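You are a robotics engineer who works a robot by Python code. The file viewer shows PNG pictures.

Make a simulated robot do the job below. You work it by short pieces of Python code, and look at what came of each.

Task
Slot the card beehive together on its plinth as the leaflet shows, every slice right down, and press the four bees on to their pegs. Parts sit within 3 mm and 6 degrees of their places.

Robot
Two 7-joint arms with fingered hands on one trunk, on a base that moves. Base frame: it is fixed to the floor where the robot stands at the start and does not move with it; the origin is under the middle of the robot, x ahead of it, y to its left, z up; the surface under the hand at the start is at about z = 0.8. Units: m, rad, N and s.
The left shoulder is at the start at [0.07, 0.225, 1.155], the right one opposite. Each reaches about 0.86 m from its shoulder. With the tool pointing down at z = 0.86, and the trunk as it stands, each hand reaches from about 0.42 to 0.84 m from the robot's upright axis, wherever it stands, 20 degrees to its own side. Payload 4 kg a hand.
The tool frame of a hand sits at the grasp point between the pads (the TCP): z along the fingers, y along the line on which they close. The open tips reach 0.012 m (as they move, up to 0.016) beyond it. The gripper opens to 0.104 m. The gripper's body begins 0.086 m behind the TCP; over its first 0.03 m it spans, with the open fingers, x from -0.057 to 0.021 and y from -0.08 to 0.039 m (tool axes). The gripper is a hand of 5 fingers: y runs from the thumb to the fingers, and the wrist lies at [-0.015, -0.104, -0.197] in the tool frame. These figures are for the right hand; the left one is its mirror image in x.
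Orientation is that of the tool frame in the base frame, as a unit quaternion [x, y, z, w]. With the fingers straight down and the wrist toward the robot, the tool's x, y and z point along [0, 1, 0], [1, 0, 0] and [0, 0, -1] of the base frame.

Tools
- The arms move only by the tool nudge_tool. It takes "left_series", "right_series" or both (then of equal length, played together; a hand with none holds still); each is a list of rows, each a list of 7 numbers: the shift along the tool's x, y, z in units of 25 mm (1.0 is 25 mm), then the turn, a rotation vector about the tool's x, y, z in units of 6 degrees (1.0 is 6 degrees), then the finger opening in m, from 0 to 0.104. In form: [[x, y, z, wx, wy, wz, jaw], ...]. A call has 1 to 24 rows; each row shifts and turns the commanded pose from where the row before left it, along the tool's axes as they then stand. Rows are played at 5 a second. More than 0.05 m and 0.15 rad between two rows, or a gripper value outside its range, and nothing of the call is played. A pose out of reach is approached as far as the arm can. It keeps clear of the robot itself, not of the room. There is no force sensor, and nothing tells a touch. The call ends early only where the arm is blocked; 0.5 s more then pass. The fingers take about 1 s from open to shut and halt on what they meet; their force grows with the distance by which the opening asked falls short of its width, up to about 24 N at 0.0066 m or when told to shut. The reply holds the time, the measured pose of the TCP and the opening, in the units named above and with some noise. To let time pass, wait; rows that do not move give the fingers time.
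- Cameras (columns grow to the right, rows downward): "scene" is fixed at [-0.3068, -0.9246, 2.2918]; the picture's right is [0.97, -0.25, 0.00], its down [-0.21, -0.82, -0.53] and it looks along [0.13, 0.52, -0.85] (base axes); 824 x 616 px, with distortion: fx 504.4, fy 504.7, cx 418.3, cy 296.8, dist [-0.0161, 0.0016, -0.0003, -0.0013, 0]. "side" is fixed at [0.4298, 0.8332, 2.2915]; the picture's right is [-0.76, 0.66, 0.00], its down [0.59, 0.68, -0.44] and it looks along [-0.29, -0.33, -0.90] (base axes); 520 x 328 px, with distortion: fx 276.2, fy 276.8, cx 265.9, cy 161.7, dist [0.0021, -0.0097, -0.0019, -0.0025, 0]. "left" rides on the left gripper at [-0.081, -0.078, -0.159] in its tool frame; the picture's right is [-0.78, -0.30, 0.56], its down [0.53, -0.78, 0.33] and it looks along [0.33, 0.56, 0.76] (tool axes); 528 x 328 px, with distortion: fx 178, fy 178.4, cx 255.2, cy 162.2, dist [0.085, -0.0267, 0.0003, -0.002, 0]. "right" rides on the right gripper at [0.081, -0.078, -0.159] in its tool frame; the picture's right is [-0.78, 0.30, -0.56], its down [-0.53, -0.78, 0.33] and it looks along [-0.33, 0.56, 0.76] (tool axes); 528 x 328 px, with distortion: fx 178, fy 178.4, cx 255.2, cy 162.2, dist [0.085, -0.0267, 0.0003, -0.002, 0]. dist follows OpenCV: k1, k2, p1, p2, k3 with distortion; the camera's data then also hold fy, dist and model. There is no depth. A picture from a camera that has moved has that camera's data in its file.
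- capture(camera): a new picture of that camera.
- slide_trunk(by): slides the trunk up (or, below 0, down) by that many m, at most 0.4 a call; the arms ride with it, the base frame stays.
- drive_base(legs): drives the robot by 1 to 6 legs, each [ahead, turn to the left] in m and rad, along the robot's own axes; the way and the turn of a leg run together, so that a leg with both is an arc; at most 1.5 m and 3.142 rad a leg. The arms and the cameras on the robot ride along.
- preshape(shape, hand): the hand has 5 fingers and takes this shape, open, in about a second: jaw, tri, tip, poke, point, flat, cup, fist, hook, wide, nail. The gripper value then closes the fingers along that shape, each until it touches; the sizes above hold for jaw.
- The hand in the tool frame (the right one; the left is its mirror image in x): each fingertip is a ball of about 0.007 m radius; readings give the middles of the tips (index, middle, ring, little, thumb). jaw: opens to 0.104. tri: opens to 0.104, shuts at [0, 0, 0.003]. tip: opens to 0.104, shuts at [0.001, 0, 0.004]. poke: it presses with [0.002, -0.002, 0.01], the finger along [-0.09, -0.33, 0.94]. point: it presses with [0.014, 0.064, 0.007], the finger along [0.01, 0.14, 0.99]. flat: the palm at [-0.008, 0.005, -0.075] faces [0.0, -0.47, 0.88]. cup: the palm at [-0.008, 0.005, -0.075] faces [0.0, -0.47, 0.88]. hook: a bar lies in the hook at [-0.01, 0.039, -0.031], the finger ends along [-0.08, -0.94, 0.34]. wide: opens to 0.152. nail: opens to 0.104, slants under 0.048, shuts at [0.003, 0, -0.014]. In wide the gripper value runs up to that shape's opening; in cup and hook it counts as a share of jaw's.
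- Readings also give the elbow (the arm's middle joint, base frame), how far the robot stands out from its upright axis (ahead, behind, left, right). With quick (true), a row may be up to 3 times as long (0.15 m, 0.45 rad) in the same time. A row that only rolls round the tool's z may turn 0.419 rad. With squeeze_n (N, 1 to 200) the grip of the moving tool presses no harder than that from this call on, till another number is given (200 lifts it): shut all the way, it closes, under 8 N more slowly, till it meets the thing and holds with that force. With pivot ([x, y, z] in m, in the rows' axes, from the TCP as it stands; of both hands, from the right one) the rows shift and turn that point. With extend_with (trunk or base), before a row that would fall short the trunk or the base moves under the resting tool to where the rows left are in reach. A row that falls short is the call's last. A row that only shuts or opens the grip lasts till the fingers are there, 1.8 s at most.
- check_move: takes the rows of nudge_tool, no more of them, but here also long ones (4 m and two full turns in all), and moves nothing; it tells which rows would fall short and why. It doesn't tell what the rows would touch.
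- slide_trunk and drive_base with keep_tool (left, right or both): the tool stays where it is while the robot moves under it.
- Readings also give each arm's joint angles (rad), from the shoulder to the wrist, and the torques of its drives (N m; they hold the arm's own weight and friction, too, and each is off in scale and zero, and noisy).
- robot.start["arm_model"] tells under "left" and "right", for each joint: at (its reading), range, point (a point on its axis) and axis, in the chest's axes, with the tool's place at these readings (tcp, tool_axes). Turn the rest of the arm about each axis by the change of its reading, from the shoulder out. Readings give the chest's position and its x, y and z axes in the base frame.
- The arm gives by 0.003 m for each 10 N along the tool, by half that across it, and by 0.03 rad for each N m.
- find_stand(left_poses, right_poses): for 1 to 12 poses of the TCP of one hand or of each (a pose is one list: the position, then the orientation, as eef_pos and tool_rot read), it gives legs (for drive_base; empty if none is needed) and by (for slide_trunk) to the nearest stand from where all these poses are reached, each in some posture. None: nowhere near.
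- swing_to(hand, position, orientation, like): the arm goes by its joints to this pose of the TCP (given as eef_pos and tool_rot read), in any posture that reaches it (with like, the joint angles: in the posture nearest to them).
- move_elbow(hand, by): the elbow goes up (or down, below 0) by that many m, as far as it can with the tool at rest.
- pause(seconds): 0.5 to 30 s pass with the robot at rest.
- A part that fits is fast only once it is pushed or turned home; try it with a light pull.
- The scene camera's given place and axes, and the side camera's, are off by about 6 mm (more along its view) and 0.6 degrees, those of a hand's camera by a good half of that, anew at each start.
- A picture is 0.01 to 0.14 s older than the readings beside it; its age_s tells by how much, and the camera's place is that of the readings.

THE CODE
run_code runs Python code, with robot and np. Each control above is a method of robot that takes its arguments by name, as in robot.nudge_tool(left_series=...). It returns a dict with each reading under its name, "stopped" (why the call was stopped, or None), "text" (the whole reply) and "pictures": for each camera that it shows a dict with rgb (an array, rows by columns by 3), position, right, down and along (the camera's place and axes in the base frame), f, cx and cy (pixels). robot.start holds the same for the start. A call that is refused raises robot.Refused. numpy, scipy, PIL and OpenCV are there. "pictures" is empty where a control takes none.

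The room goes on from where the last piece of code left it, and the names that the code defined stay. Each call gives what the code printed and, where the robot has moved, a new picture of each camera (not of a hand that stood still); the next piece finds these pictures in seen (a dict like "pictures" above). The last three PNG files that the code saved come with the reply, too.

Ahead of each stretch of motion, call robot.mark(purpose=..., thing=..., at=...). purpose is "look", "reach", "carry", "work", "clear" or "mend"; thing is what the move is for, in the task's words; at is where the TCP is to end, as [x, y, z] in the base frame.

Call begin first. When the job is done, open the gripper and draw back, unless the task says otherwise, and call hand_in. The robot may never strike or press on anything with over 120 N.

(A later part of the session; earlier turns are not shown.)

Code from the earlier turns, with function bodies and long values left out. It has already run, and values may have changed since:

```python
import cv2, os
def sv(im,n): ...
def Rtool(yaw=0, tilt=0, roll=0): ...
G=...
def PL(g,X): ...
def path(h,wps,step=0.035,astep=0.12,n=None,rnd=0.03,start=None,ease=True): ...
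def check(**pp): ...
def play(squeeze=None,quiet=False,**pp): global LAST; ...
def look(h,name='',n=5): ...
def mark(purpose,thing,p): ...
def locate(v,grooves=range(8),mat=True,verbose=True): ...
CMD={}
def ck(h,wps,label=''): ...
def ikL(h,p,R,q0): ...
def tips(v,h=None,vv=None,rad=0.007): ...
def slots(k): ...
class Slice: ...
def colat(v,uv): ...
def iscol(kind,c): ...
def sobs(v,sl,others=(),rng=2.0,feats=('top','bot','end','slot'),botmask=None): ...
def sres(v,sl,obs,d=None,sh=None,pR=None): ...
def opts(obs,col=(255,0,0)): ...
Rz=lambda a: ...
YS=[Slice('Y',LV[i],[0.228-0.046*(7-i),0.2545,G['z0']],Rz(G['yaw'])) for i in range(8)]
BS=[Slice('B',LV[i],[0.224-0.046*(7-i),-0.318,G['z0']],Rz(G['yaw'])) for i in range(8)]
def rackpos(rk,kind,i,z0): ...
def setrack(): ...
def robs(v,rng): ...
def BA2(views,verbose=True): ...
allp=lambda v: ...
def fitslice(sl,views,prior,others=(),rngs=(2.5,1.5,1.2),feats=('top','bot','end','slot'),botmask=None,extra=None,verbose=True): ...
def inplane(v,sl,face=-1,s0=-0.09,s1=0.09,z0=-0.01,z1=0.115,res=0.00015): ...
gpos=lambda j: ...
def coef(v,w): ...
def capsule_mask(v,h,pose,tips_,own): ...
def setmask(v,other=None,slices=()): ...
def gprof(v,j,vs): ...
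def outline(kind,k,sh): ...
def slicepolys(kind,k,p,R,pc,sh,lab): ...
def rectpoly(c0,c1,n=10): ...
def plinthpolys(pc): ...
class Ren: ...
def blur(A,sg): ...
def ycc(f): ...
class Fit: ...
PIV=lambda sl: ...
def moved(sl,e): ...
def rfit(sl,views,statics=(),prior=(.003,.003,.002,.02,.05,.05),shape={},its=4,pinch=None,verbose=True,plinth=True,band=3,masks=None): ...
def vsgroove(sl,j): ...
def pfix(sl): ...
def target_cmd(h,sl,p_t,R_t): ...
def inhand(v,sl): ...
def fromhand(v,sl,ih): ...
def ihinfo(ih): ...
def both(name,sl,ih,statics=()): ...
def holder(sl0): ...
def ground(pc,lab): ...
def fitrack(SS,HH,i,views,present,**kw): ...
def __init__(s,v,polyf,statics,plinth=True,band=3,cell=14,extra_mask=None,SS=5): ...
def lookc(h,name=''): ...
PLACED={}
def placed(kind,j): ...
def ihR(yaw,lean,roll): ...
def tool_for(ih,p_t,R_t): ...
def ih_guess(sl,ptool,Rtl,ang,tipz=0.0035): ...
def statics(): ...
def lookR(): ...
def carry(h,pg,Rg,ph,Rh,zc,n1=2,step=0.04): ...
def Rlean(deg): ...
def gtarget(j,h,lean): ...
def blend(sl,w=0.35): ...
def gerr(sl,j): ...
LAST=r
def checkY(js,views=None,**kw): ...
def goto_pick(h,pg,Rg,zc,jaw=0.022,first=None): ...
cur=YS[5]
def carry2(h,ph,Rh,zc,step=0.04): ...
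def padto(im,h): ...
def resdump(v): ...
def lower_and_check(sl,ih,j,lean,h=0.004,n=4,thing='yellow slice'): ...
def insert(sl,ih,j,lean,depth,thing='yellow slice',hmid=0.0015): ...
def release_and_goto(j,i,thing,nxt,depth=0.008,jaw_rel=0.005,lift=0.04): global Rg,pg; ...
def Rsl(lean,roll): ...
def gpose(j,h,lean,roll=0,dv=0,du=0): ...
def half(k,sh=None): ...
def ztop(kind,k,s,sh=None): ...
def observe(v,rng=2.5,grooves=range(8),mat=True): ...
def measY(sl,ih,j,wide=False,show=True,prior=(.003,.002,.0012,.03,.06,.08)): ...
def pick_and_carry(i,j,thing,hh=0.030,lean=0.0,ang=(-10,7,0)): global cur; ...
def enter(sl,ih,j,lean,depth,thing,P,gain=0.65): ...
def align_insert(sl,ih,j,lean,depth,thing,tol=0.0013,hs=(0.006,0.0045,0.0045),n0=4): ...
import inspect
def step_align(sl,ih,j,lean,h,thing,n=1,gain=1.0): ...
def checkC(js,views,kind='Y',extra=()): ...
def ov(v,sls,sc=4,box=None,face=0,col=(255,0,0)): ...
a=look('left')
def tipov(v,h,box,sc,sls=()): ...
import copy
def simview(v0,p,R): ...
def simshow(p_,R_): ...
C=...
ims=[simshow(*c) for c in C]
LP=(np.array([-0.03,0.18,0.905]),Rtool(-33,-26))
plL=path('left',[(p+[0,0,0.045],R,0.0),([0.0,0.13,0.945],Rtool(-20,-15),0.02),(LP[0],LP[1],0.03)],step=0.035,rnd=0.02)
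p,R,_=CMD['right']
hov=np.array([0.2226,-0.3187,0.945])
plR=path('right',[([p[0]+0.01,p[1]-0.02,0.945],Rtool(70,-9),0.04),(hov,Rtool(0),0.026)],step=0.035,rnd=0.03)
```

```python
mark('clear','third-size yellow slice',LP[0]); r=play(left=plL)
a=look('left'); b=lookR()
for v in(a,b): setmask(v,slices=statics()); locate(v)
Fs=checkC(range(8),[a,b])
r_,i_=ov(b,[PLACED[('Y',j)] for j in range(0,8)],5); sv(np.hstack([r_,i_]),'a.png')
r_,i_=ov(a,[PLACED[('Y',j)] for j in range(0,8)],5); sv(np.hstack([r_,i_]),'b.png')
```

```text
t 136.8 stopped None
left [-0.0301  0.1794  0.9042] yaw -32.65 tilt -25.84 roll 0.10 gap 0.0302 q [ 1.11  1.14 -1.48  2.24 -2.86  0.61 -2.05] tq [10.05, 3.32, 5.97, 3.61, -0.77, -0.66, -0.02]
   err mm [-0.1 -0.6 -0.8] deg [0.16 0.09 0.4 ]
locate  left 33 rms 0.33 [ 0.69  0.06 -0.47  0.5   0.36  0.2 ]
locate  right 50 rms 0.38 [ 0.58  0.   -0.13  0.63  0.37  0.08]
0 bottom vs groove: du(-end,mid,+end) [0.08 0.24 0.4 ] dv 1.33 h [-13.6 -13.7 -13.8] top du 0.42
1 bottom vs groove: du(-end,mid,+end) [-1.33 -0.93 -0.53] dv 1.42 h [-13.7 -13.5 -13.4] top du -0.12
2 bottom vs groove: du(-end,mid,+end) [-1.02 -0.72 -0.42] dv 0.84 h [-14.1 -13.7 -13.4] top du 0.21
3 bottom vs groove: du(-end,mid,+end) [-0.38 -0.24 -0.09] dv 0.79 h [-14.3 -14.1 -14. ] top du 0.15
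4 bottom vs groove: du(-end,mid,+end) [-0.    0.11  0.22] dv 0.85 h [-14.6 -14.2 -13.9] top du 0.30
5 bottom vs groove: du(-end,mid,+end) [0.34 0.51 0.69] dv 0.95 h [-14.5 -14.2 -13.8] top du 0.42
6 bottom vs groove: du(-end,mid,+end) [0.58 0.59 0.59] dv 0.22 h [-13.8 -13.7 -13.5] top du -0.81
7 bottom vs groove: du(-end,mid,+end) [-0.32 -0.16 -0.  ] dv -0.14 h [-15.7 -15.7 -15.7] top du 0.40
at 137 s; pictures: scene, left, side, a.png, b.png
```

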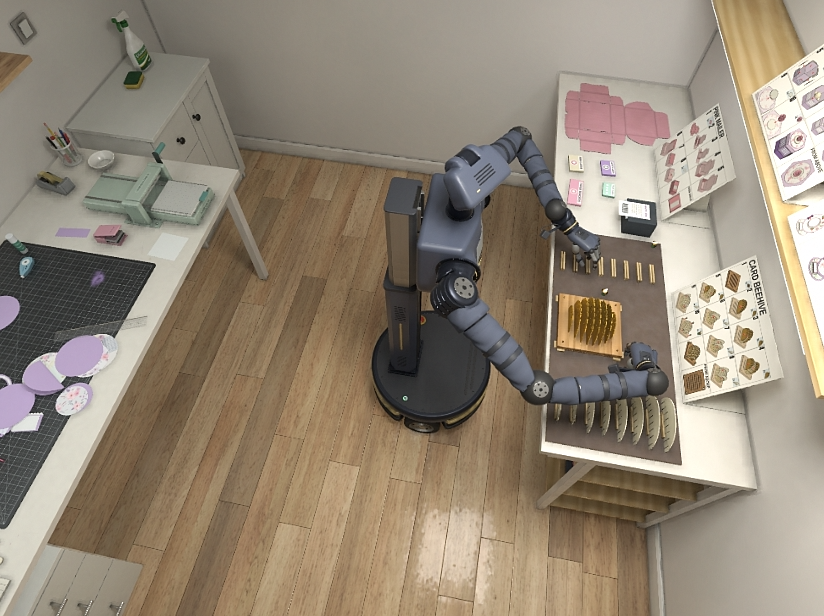

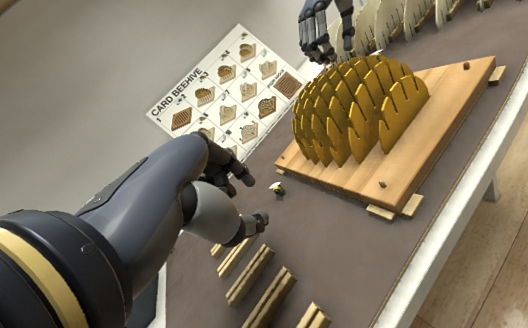

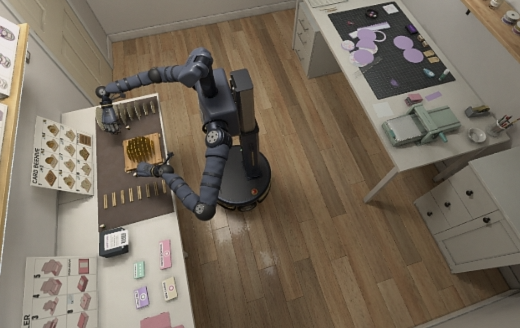

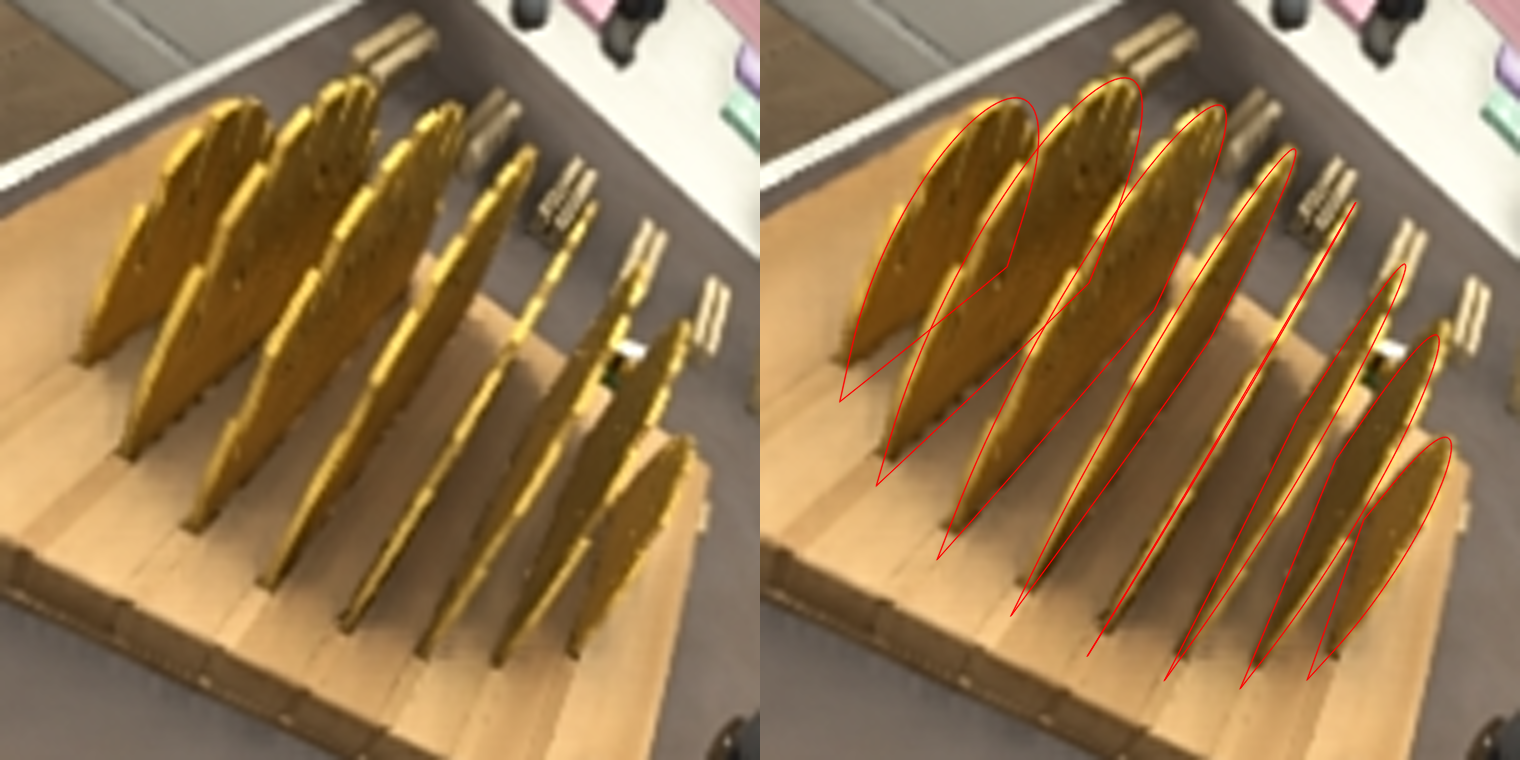

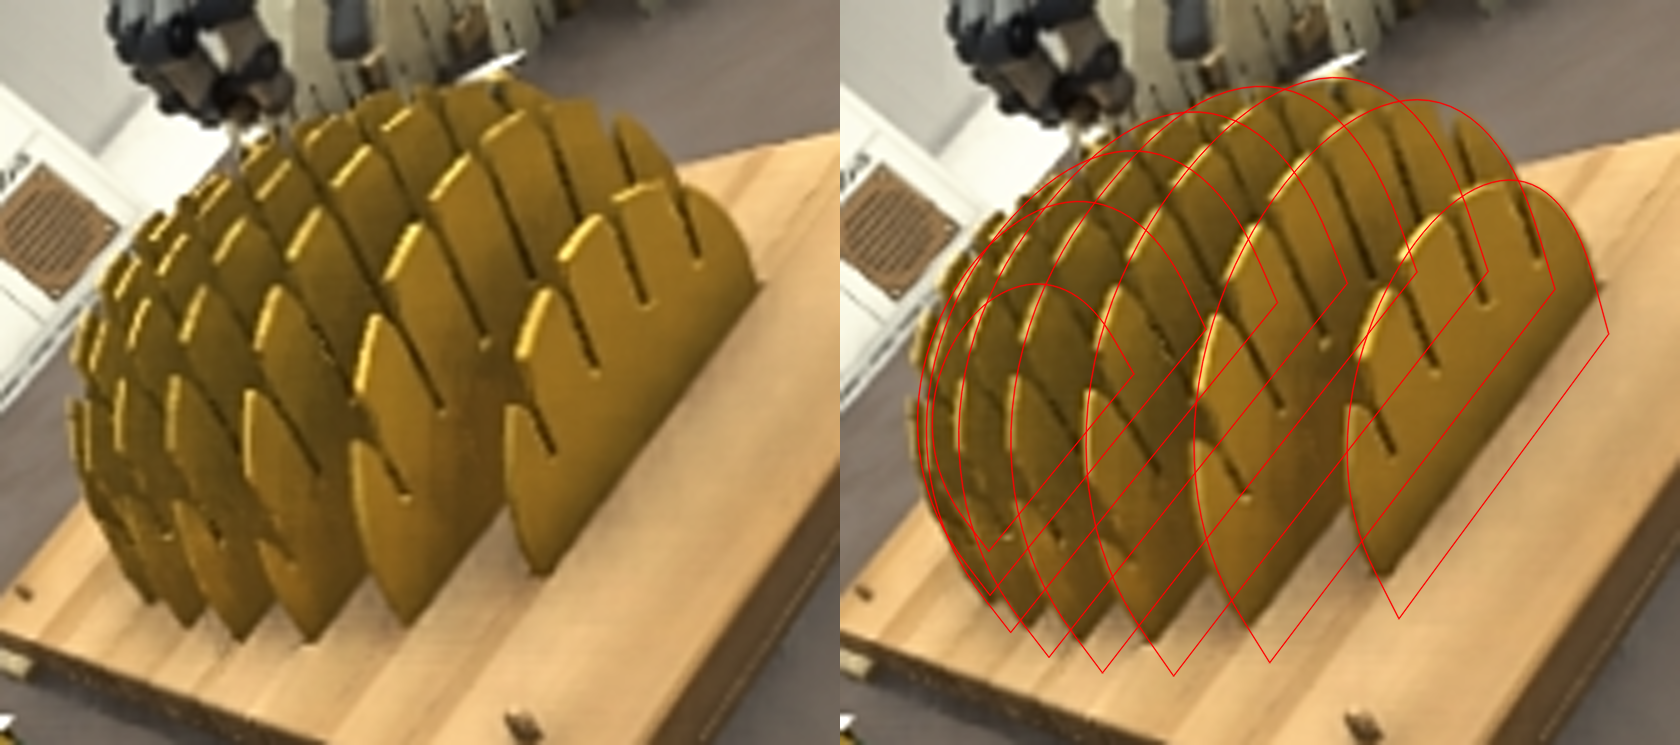

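```python
others=[o for k,o in PLACED.items() if k[1]!=6]
for h0 in(-0.0145,-0.011,-0.008,-0.005):
    s=placed('Y',6); s.p[2]=gpos(6)[2]+h0
    F=rfit(s,[a,b],others,prior=(.0003,.0003,.004,.002,.03,.02),coarse=0,its=9); vsgroove(s,6)
box=(200,70,262,165)
sv(np.hstack([ov(v,[],9,box=box)[0] for v in(YS[1].views[1],cur.views[1],b)]),'a.png')
sv(ov(a,[],14,box=(280,80,360,180))[0],'b.png')
```

```text
p [ 48.1  -3.3 815.4] yaw -0.43 lean -1.06 roll 0.21 [(23.4, 819), (20.9, 1137)] its 9 last [-0.02  0.01  0.04  0.35 -0.33  0.58] sd [0.05 0.1  0.12 1.23 1.45 0.96] {}
bottom vs groove: du(-end,mid,+end) [0.73 0.72 0.7 ] dv 0.33 h [-13.5 -13.2 -13. ] top du -0.96
p [ 48.   -3.9 819.8] yaw -0.60 lean -1.42 roll -0.13 [(25.0, 1078), (23.5, 1179)] its 9 last [-0.04 -0.04  0.16 -2.54  0.46 -0.92] sd [0.05 0.09 0.12 1.21 1.44 0.9 ] {}
bottom vs groove: du(-end,mid,+end) [0.54 0.72 0.9 ] dv -0.19 h [-8.6 -8.8 -8.9] top du -1.53
p [ 47.9  -4.3 820.4] yaw -0.45 lean -1.43 roll -0.09 [(25.3, 1091), (23.3, 1198)] its 9 last [-0.01 -0.15 -0.07 -0.24 -0.43 -0.65] sd [0.05 0.07 0.1  1.31 1.39 0.75] {}
bottom vs groove: du(-end,mid,+end) [0.53 0.54 0.56] dv -0.60 h [-8.1 -8.2 -8.3] top du -1.71
p [ 47.9  -3.7 820.6] yaw -0.40 lean -1.42 roll -0.01 [(25.6, 1127), (23.4, 1199)] its 9 last [-0.02  0.04 -0.39 -1.15 -2.17  2.33] sd [0.05 0.07 0.11 1.26 1.35 0.83] {}
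bottom vs groove: du(-end,mid,+end) [0.61 0.56 0.52] dv -0.00 h [-8. -8. -8.] top du -1.68
at 137 s; pictures: a.png, b.png
```

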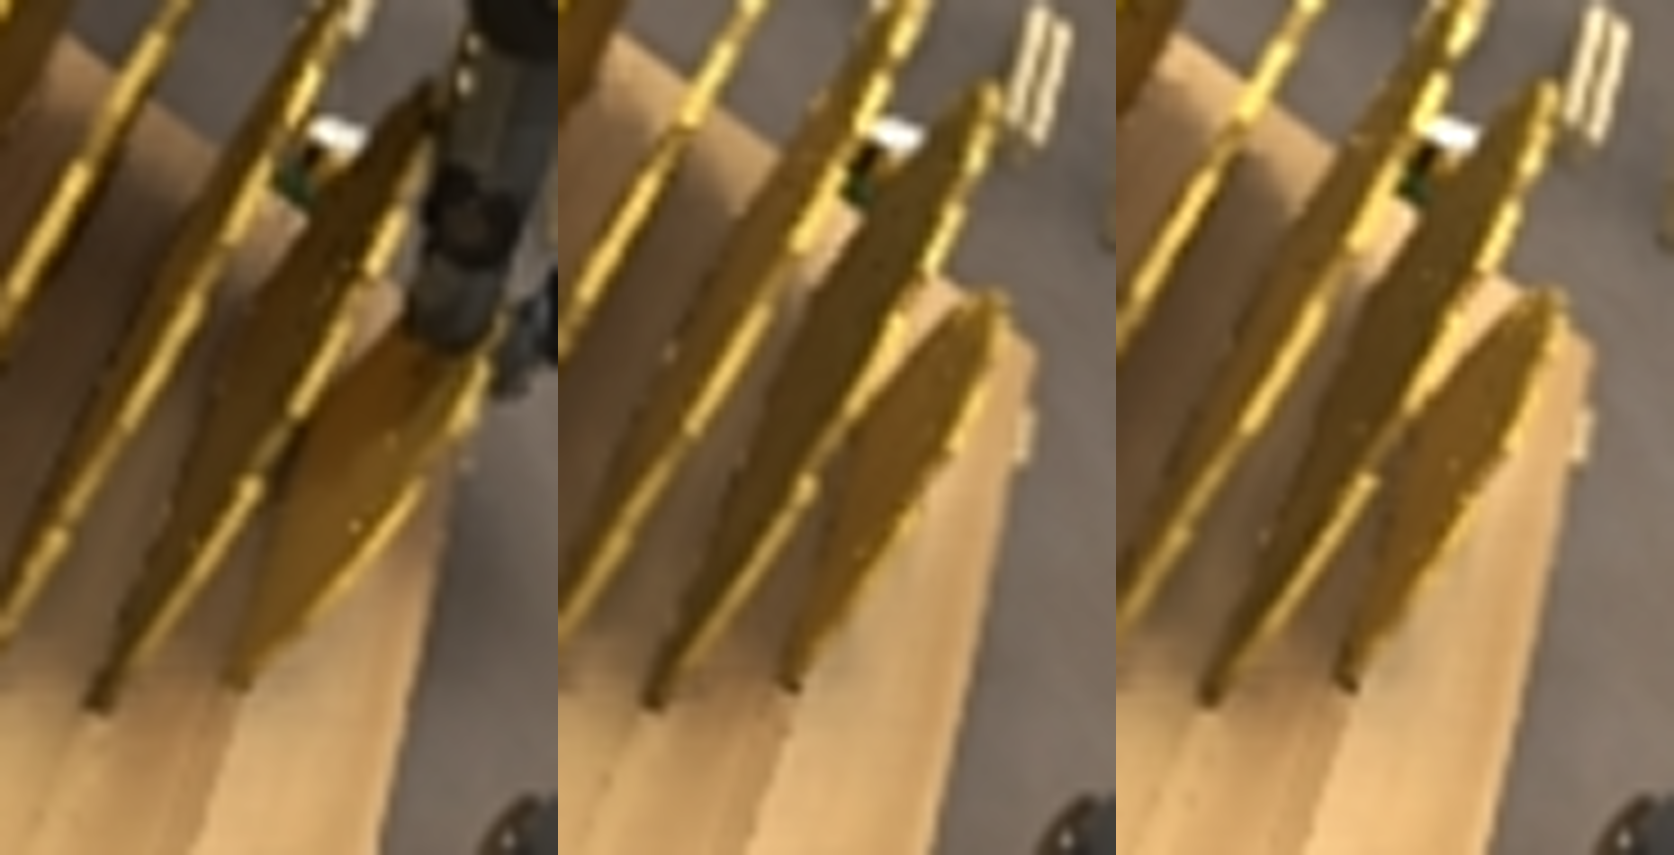

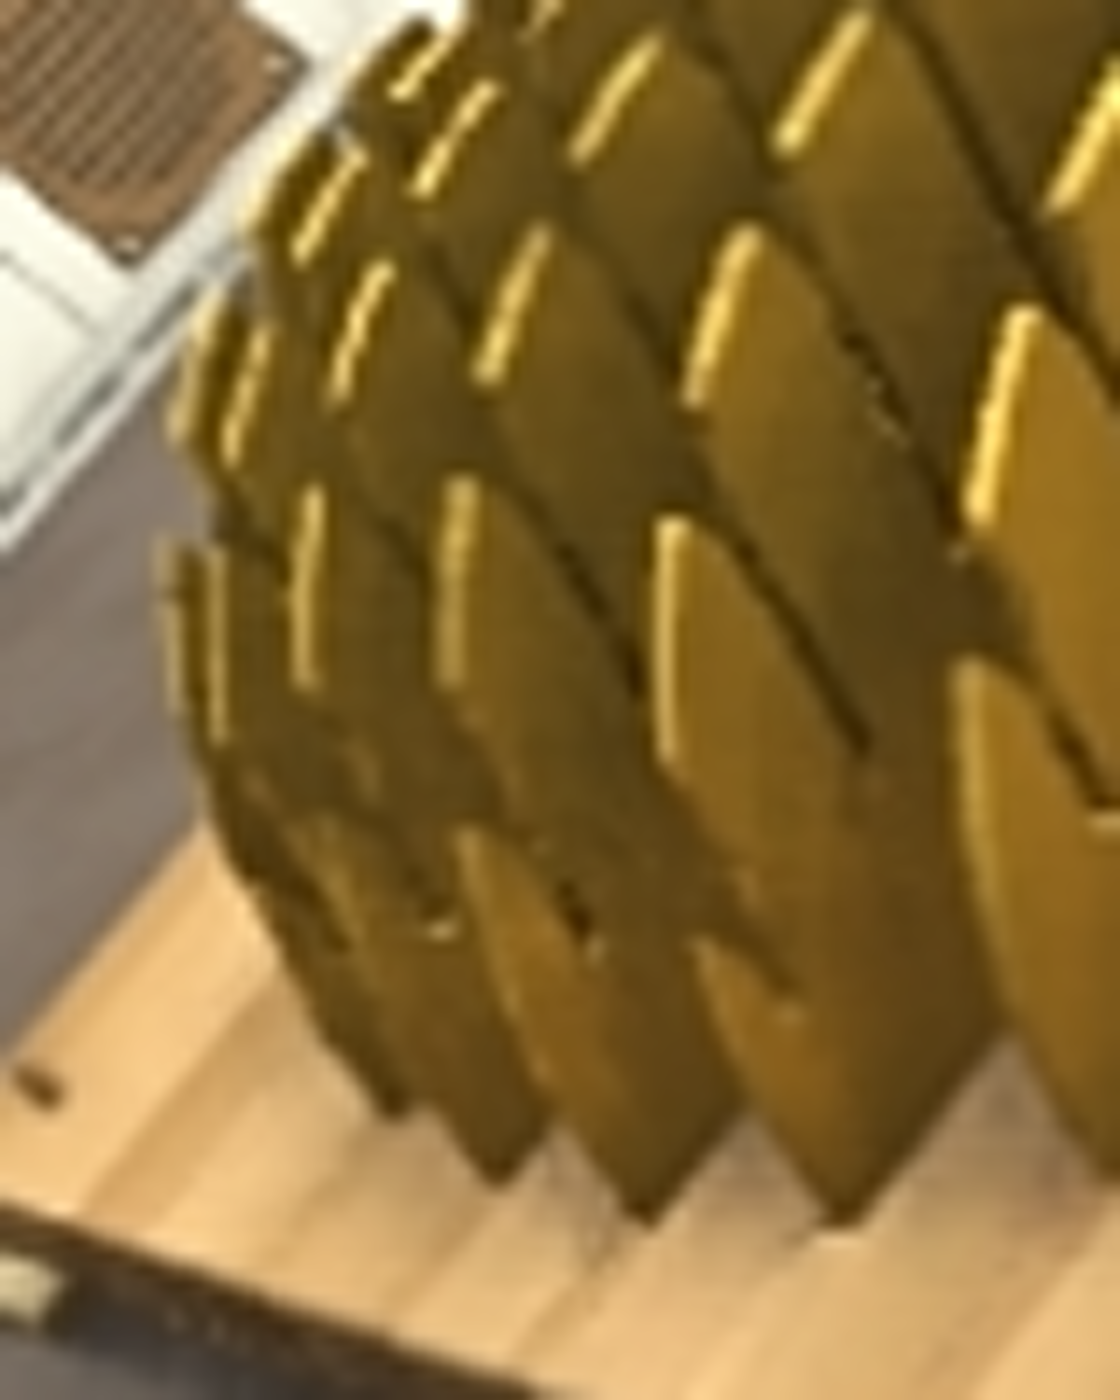

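```python
PLACED[('Y',6)]=s
g=gpos(6); Rp=Rtool(0,4)
def P6(du,z): return np.array([g[0]+du,g[1],z])
pl=path('left',[([0.0,0.13,0.945],Rtool(-20,-15),0.015),(P6(-0.004,0.945),Rp,0.0),(P6(-0.0045,0.927),Rp,0)],step=0.035,rnd=0.015)
pl+=[(P6(-0.004,0.9235),Rp,0),(P6(-0.003,0.9212),Rp,0),(P6(-0.001,0.9208),Rp,0),(P6(0.001,0.9206),Rp,0),(P6(0.003,0.9204),Rp,0)]
mark('mend','third-size yellow slice',pl[-1][0]); r=play(left=pl); print(np.array(r['left_fingertips'])[[0,4]])
b0=b
a=look('left'); b=lookR()
for v in(a,b): setmask(v,slices=statics()); locate(v)
box=(200,60,272,165)
sv(np.hstack([ov(v,[],9,box=box)[0] for v in(b0,b)]),'a.png')
```

```text
t 140.1 stopped None
left [ 0.0507 -0.0022  0.921 ] yaw 0.14 tilt 4.29 roll -0.08 gap 0.0001 q [ 1.4   0.18 -1.44  1.51 -2.29  1.5  -1.84] tq [15.9, -0.65, 5.8, 2.32, -0.73, -0.64, -0.06]
   err mm [0.3 1.5 0.6] deg [-0.08  0.29  0.14]
[[-0.002   0.0027  0.0041]
 [-0.0003 -0.0067  0.0039]]
locate  left 46 rms 0.35 [ 0.01 -0.32  0.16  0.    0.37 -0.37]
locate  right 50 rms 0.38 [ 0.32  0.    0.01  0.59  0.53 -0.03]
at 140 s; pictures: scene, left, side, a.png
```

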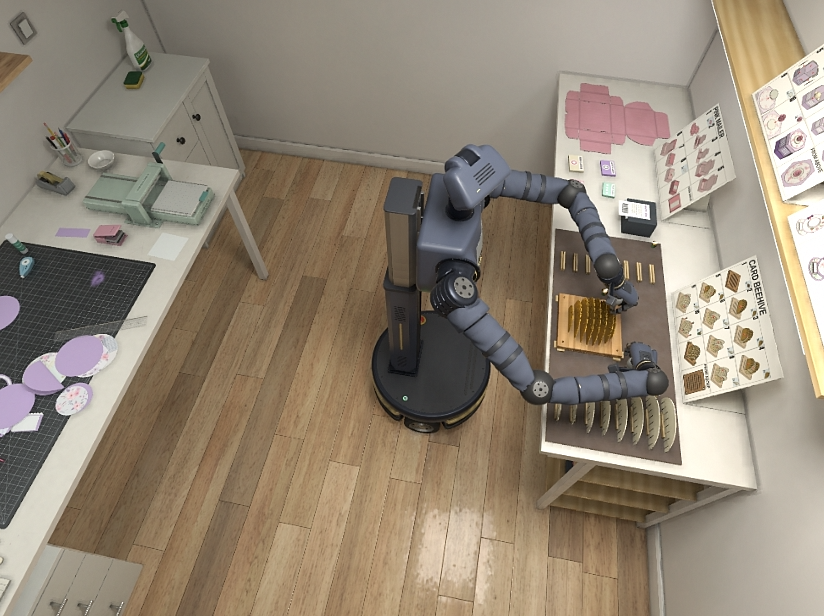

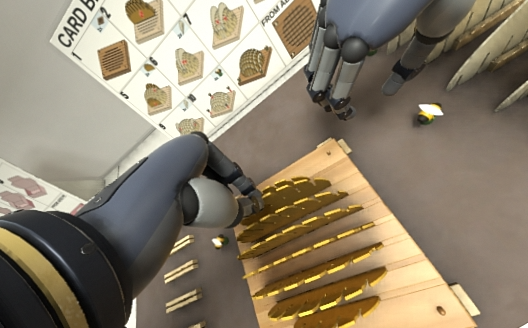

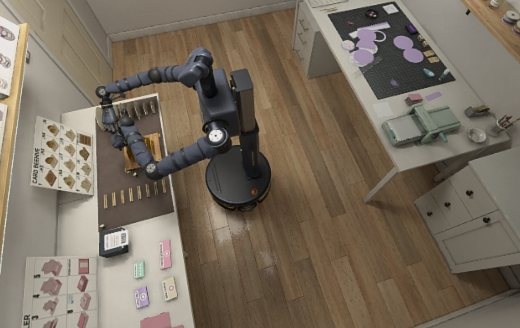

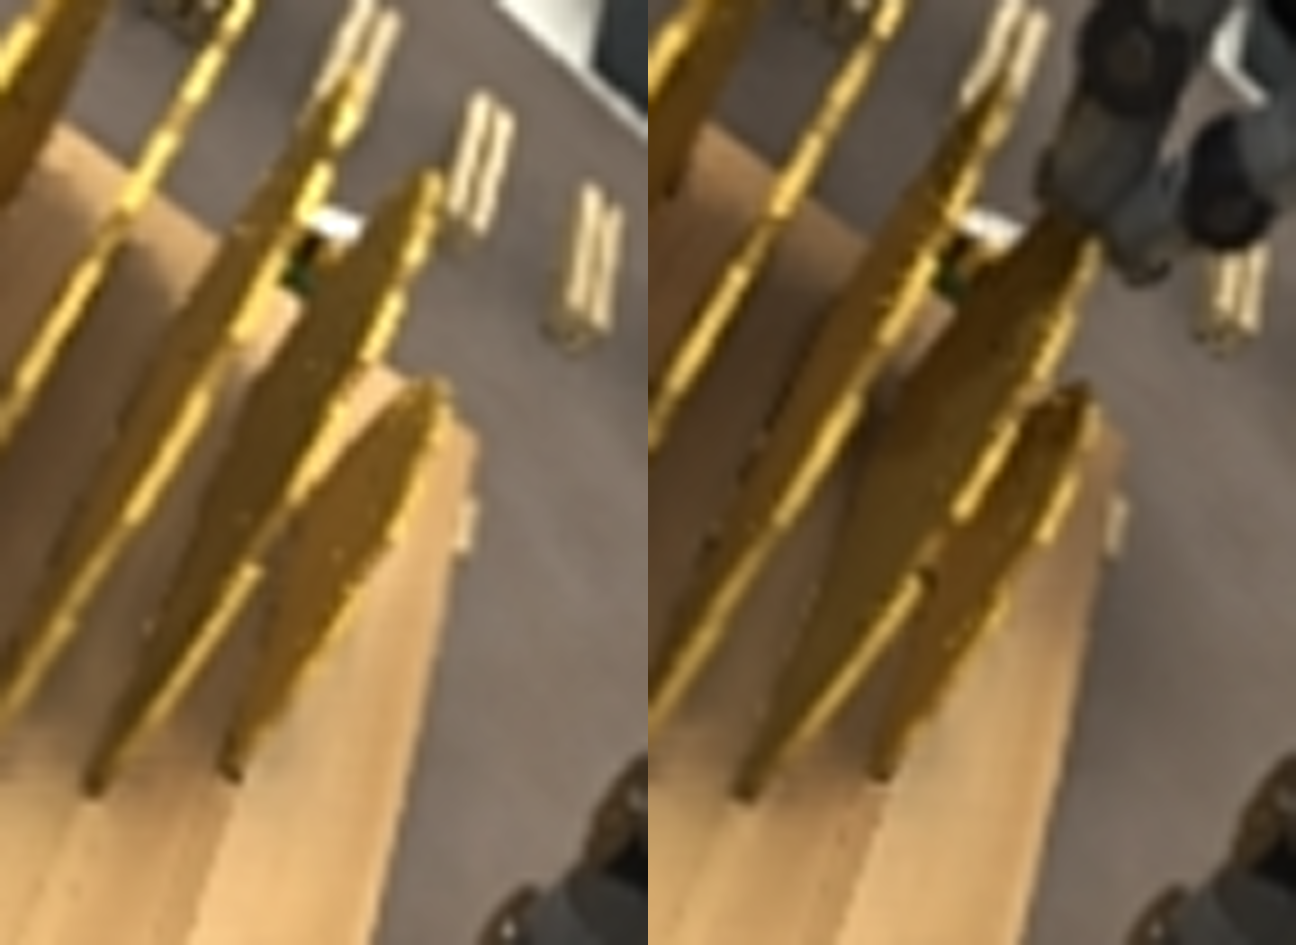

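```python
def multi(j,views,hs=(-0.0145,-0.011,-0.008),leans=(0,),kind='Y',box=None):
    others=[o for k,o in PLACED.items() if k!=(kind,j)]; out=[]
    for h0 in hs:
      for l in leans:
        s=placed('Y',j); s.p[2]=gpos(j)[2]+h0; s.R=Rlean(l)
        F=rfit(s,views,others,prior=(.0005,.0003,.004,.002,.03,.02),coarse=0,its=12); vsgroove(s,j); out.append(s)
    return out
o=multi(6,[a,b],leans=(2,))
sv(np.vstack([np.hstack([padto(ov(a,[s],7,box=(222,170,352,245))[1],560),padto(ov(b,[s],6,box=(200,72,272,165))[1],560)]) for s in(o[0],o[2])]),'a.png')
```

```text
p [ 47.3  -3.9 812.8] yaw -0.13 lean 2.14 roll -0.05 [(22.2, 1580), (16.9, 1189)] its 12 last [ 0.07  0.03 -0.2  -0.88 -0.96 -0.14] sd [0.07 0.1  0.16 1.48 1.84 1.17] {}
bottom vs groove: du(-end,mid,+end) [ 0.36  0.   -0.36] dv -0.21 h [-15.8 -15.8 -15.9] top du 3.37
p [ 47.8  -3.8 816.6] yaw -0.20 lean 1.41 roll 0.04 [(22.6, 1601), (17.0, 1180)] its 12 last [-0.06 -0.02 -0.    0.65  2.76  0.4 ] sd [0.07 0.1  0.17 1.43 1.84 1.21] {}
bottom vs groove: du(-end,mid,+end) [0.78 0.5  0.22] dv -0.10 h [-12.  -12.  -11.9] top du 2.73
p [ 48.5  -3.2 820.1] yaw -0.18 lean 0.39 roll -0.06 [(22.8, 1596), (18.4, 1172)] its 12 last [-0.01 -0.03  0.06 -1.36  0.05 -0.59] sd [0.07 0.12 0.2  1.39 1.87 1.09] {}
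bottom vs groove: du(-end,mid,+end) [1.5  1.19 0.88] dv 0.47 h [-8.5 -8.5 -8.6] top du 1.81
at 140 s; pictures: a.png
```

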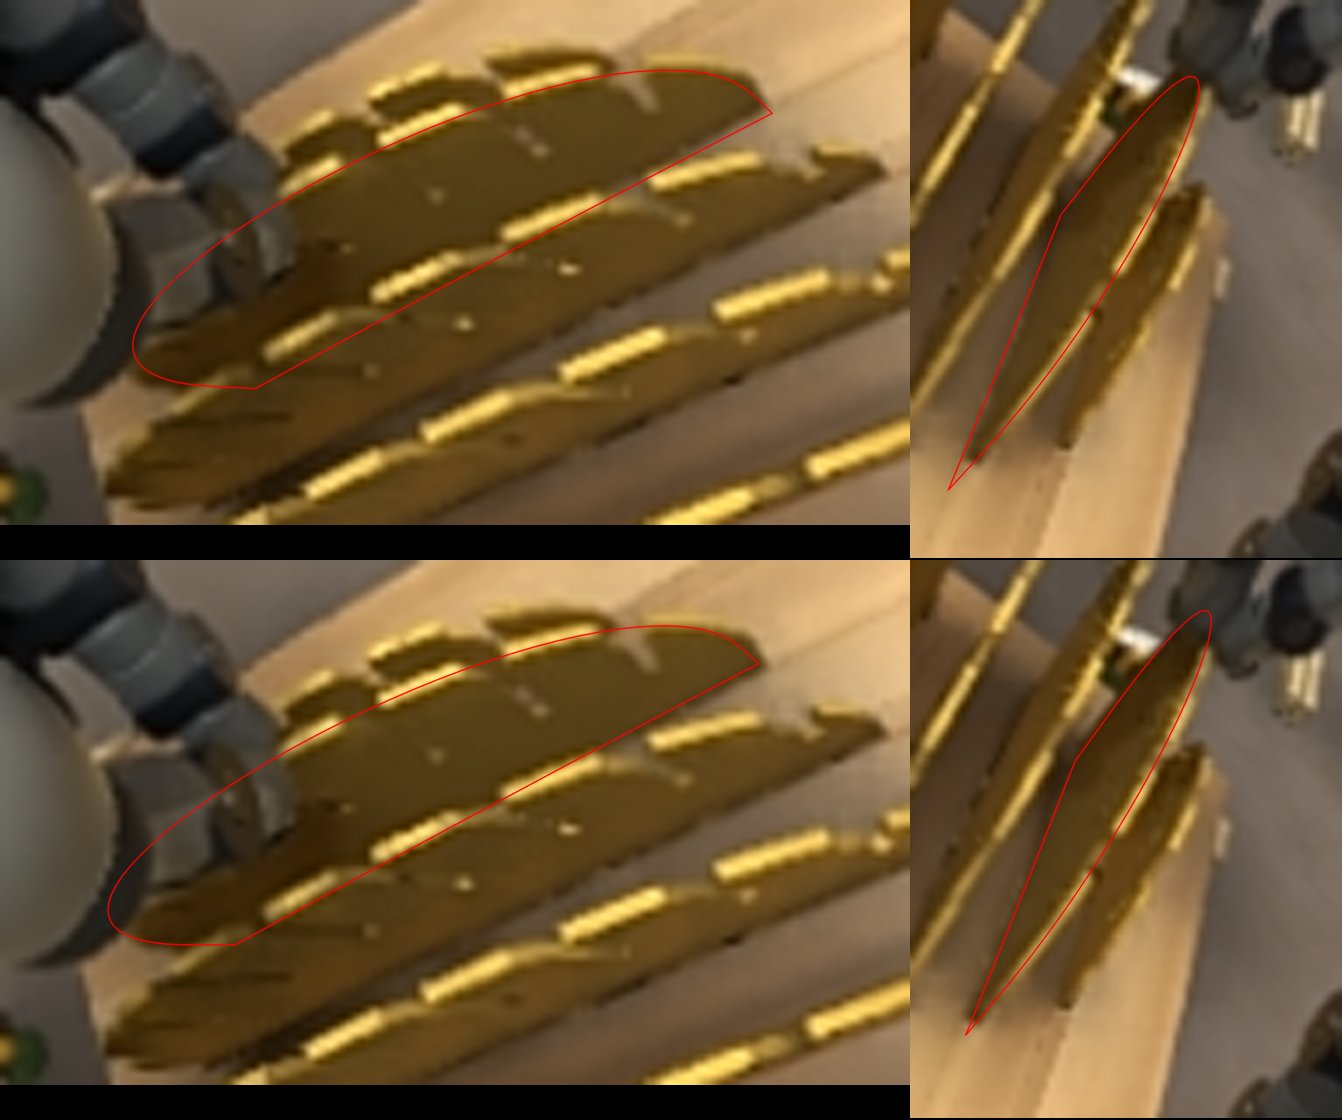

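```python
L=o[0].lines(face=0,sl=True); print(len(L),[ (np.shape(x[0]),x[1:]) for x in L][:12])
def ov2(v,sls,sc,box,face=0,col=(255,0,0)):
    raw,im=ov(v,[],sc,box=box)
    for s in sls:
        for x in s.lines(face=face,sl=True):
            P=(v.P(x[0])-box[:2]+0.5)*sc-0.5
            cv2.polylines(im,[(P*16).round().astype(np.int32)],False,col,1,cv2.LINE_AA,4)
    return raw,im
sv(np.vstack([np.hstack([padto(ov2(a,[s],9,np.array((232,170,342,232)))[1],600),padto(ov2(b,[s],7,np.array((205,76,262,162)))[1],610)[:600]]) for s in(o[0],o[2])]),'a.png')
```

```text
7 [((63, 3), ((0, 255, 255),)), ((4, 3), ((0, 255, 255),)), ((4, 3), ((0, 255, 255),)), ((4, 3), ((0, 255, 255),)), ((4, 3), ((0, 255, 255),)), ((4, 3), ((0, 255, 255),)), ((4, 3), ((0, 255, 255),))]
at 140 s; pictures: a.png
```

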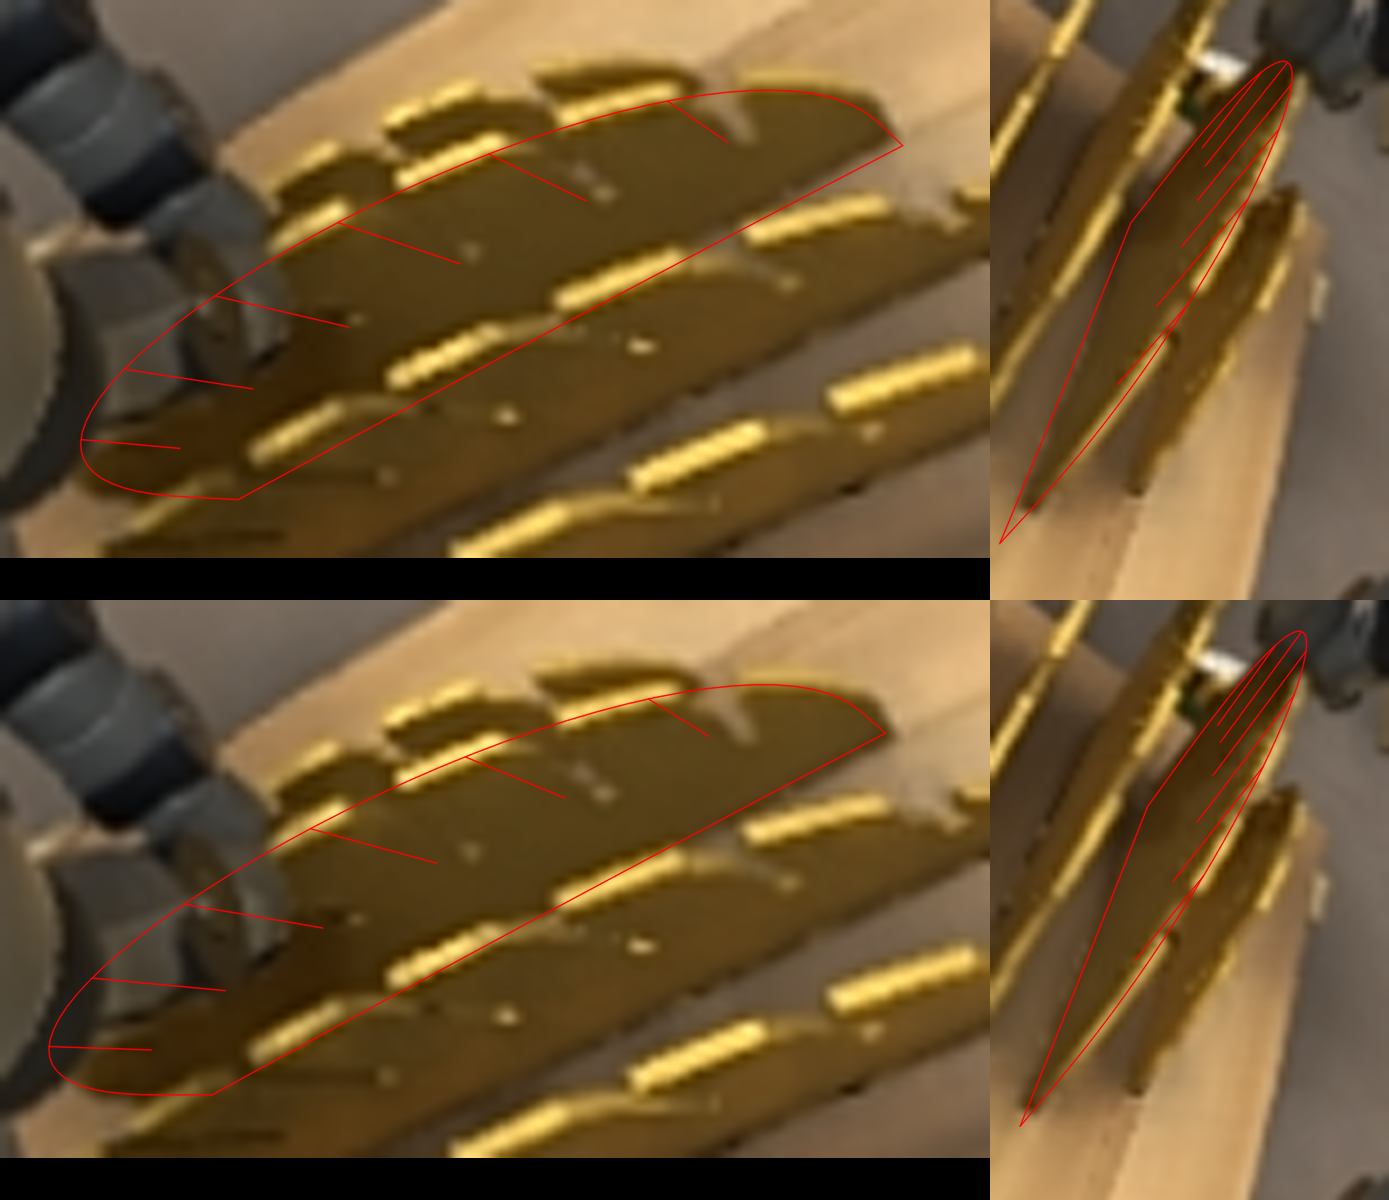

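```python
print(np.round((L[1][0]-o[0].p)*1e3,1)); print(np.round((L[6][0]-o[0].p)*1e3,1))
r_,i_=ov2(a,[PLACED[('Y',5)],PLACED[('Y',4)],o[0]],9,np.array((222,170,392,270)))
sv(i_,'a.png'); sv(r_,'b.png')
```

```text
[[  1.5 -50.   42.4]
 [  1.8 -50.   51.2]
 [  2.1 -50.   60. ]
 [  2.4 -49.9  68.7]]
[[ 1.7 50.  42.3]
 [ 2.  50.  51.1]
 [ 2.4 50.  59.9]
 [ 2.7 50.1 68.6]]
at 140 s; pictures: a.png, b.png
```

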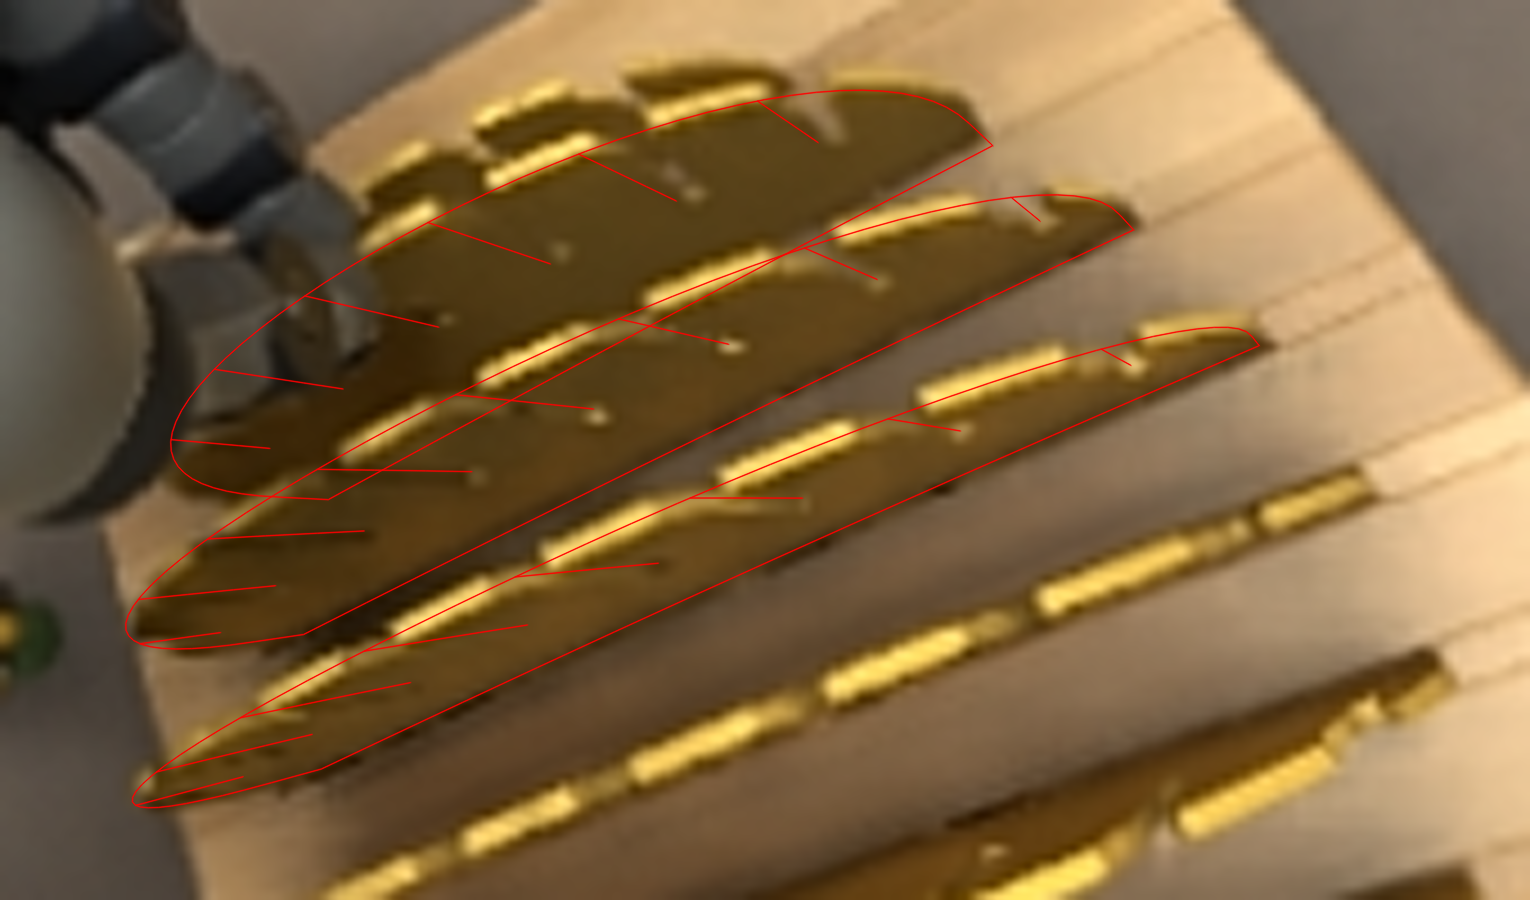

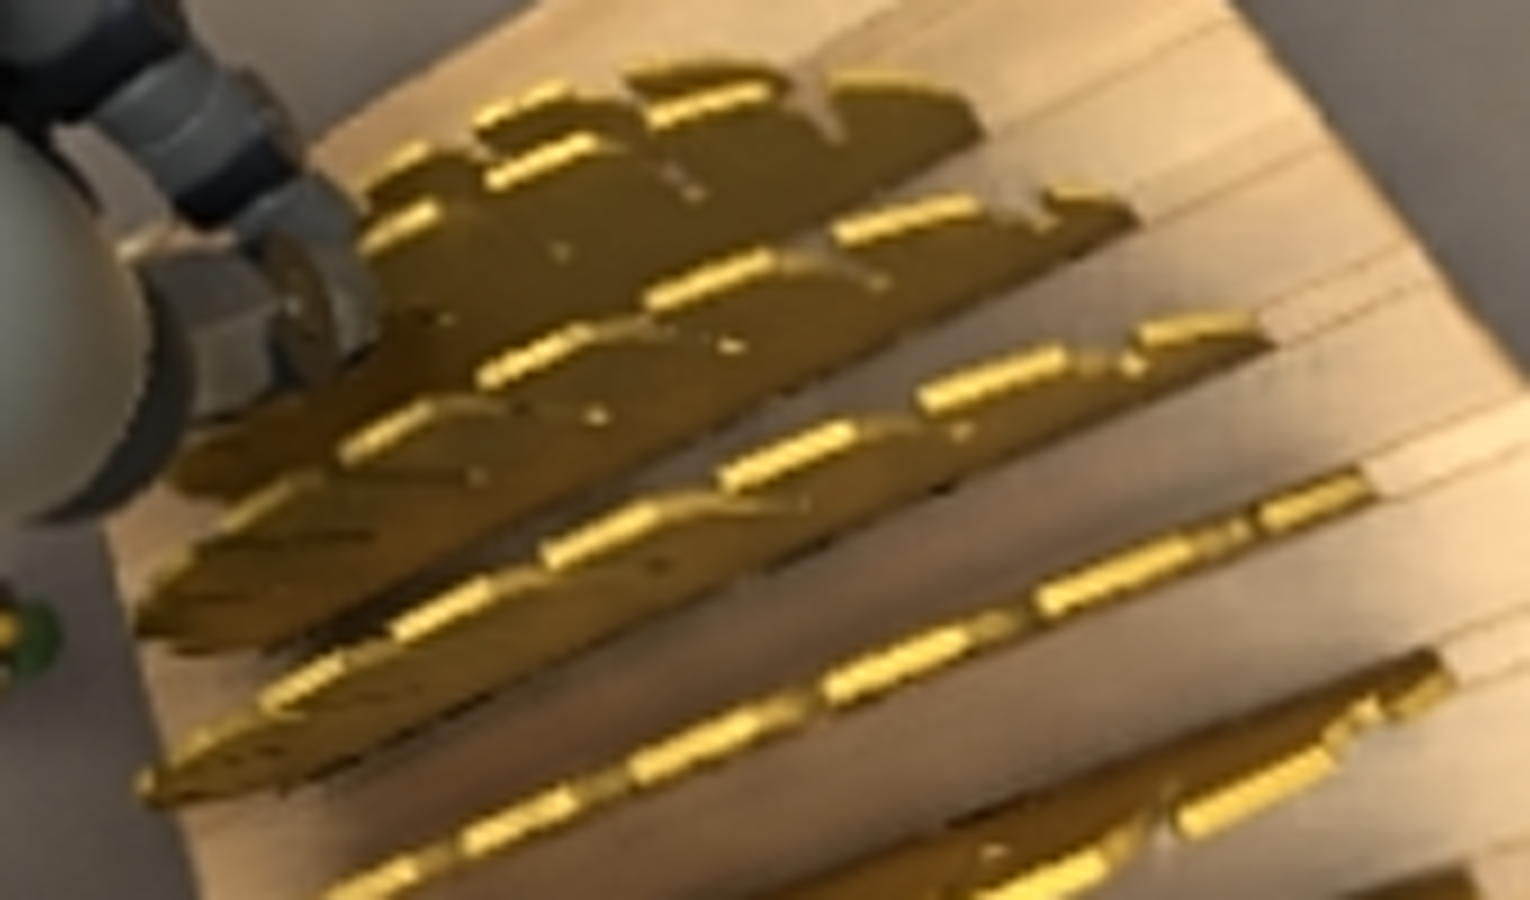

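```python
PRC=(.0004,.001,.004,.05,.03,.003)
def multi(j,views,starts,others=None):
    others=[o for k,o in PLACED.items() if k!=('Y',j)] if others is None else others; out=[]
    for h0,l,ro in starts:
        s=placed('Y',j); s.p[2]=gpos(j)[2]+h0; s.R=Rsl(l,ro)
        F=rfit(s,views,others,prior=PRC,coarse=0,its=12); vsgroove(s,j); out.append(s)
    return out
o=multi(6,[a,b],[(-0.011,2,3),(-0.009,1,4),(-0.013,2,2)])
r_,i_=ov2(a,[o[0]],9,np.array((222,170,362,240))); sv(i_,'a.png')
print('before'); o2=multi(6,list(YS[1].views),[(-0.011,-1,3),(-0.009,-1,4)],others=[o_ for k,o_ in PLACED.items() if k[1] not in(0,6,7)]+[YS[1]])
sv(ov2(YS[1].views[0],[o2[0]],9,np.array((212,180,362,260)))[1],'b.png')
```

```text
p [ 47.5  -3.8 818.9] yaw -0.46 lean 1.46 roll 4.86 [(9.5, 1682), (15.3, 1197)] its 12 last [ 0.01  0.1  -0.02  2.03  0.25  0.48] sd [0.06 0.07 0.12 1.6  1.5  0.88] {}
bottom vs groove: du(-end,mid,+end) [0.   0.17 0.33] dv -0.14 h [-15.3  -9.7  -4. ] top du 2.45
p [ 47.8  -2.9 820. ] yaw -0.33 lean 1.04 roll 5.74 [(10.0, 1659), (15.4, 1194)] its 11 last [-0.02 -0.    0.02  0.37  0.81  0.12] sd [0.06 0.07 0.11 1.38 1.51 0.86] {}
bottom vs groove: du(-end,mid,+end) [0.48 0.46 0.45] dv 0.76 h [-15.3  -8.6  -2. ] top du 2.10
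p [ 47.2  -4.6 818.1] yaw -0.53 lean 1.78 roll 4.12 [(10.3, 1692), (15.8, 1215)] its 12 last [-0.01 -0.02  0.28  1.87 -1.39 -0.5 ] sd [0.07 0.07 0.12 1.72 1.62 0.84] {}
bottom vs groove: du(-end,mid,+end) [-0.36 -0.12  0.13] dv -0.92 h [-15.3 -10.5  -5.7] top du 2.67
before
p [ 47.6  -3.9 818.9] yaw -0.40 lean -1.49 roll 4.74 [(9.2, 2193), (17.8, 1017)] its 12 last [ 0.03  0.06  0.06  1.92 -0.4   0.19] sd [0.04 0.07 0.13 1.51 1.1  0.74] {}
bottom vs groove: du(-end,mid,+end) [0.41 0.22 0.03] dv -0.19 h [-15.2  -9.7  -4.2] top du -2.11
p [ 47.6  -3.6 819.7] yaw -0.39 lean -1.61 roll 5.06 [(9.4, 2191), (18.2, 1016)] its 12 last [ 0.03  0.06 -0.16 -0.05  0.46  0.09] sd [0.04 0.07 0.13 1.5  1.18 0.71] {}
bottom vs groove: du(-end,mid,+end) [0.47 0.24 0.02] dv 0.07 h [-14.8  -9.   -3.1] top du -2.28
at 140 s; pictures: a.png, b.png
```

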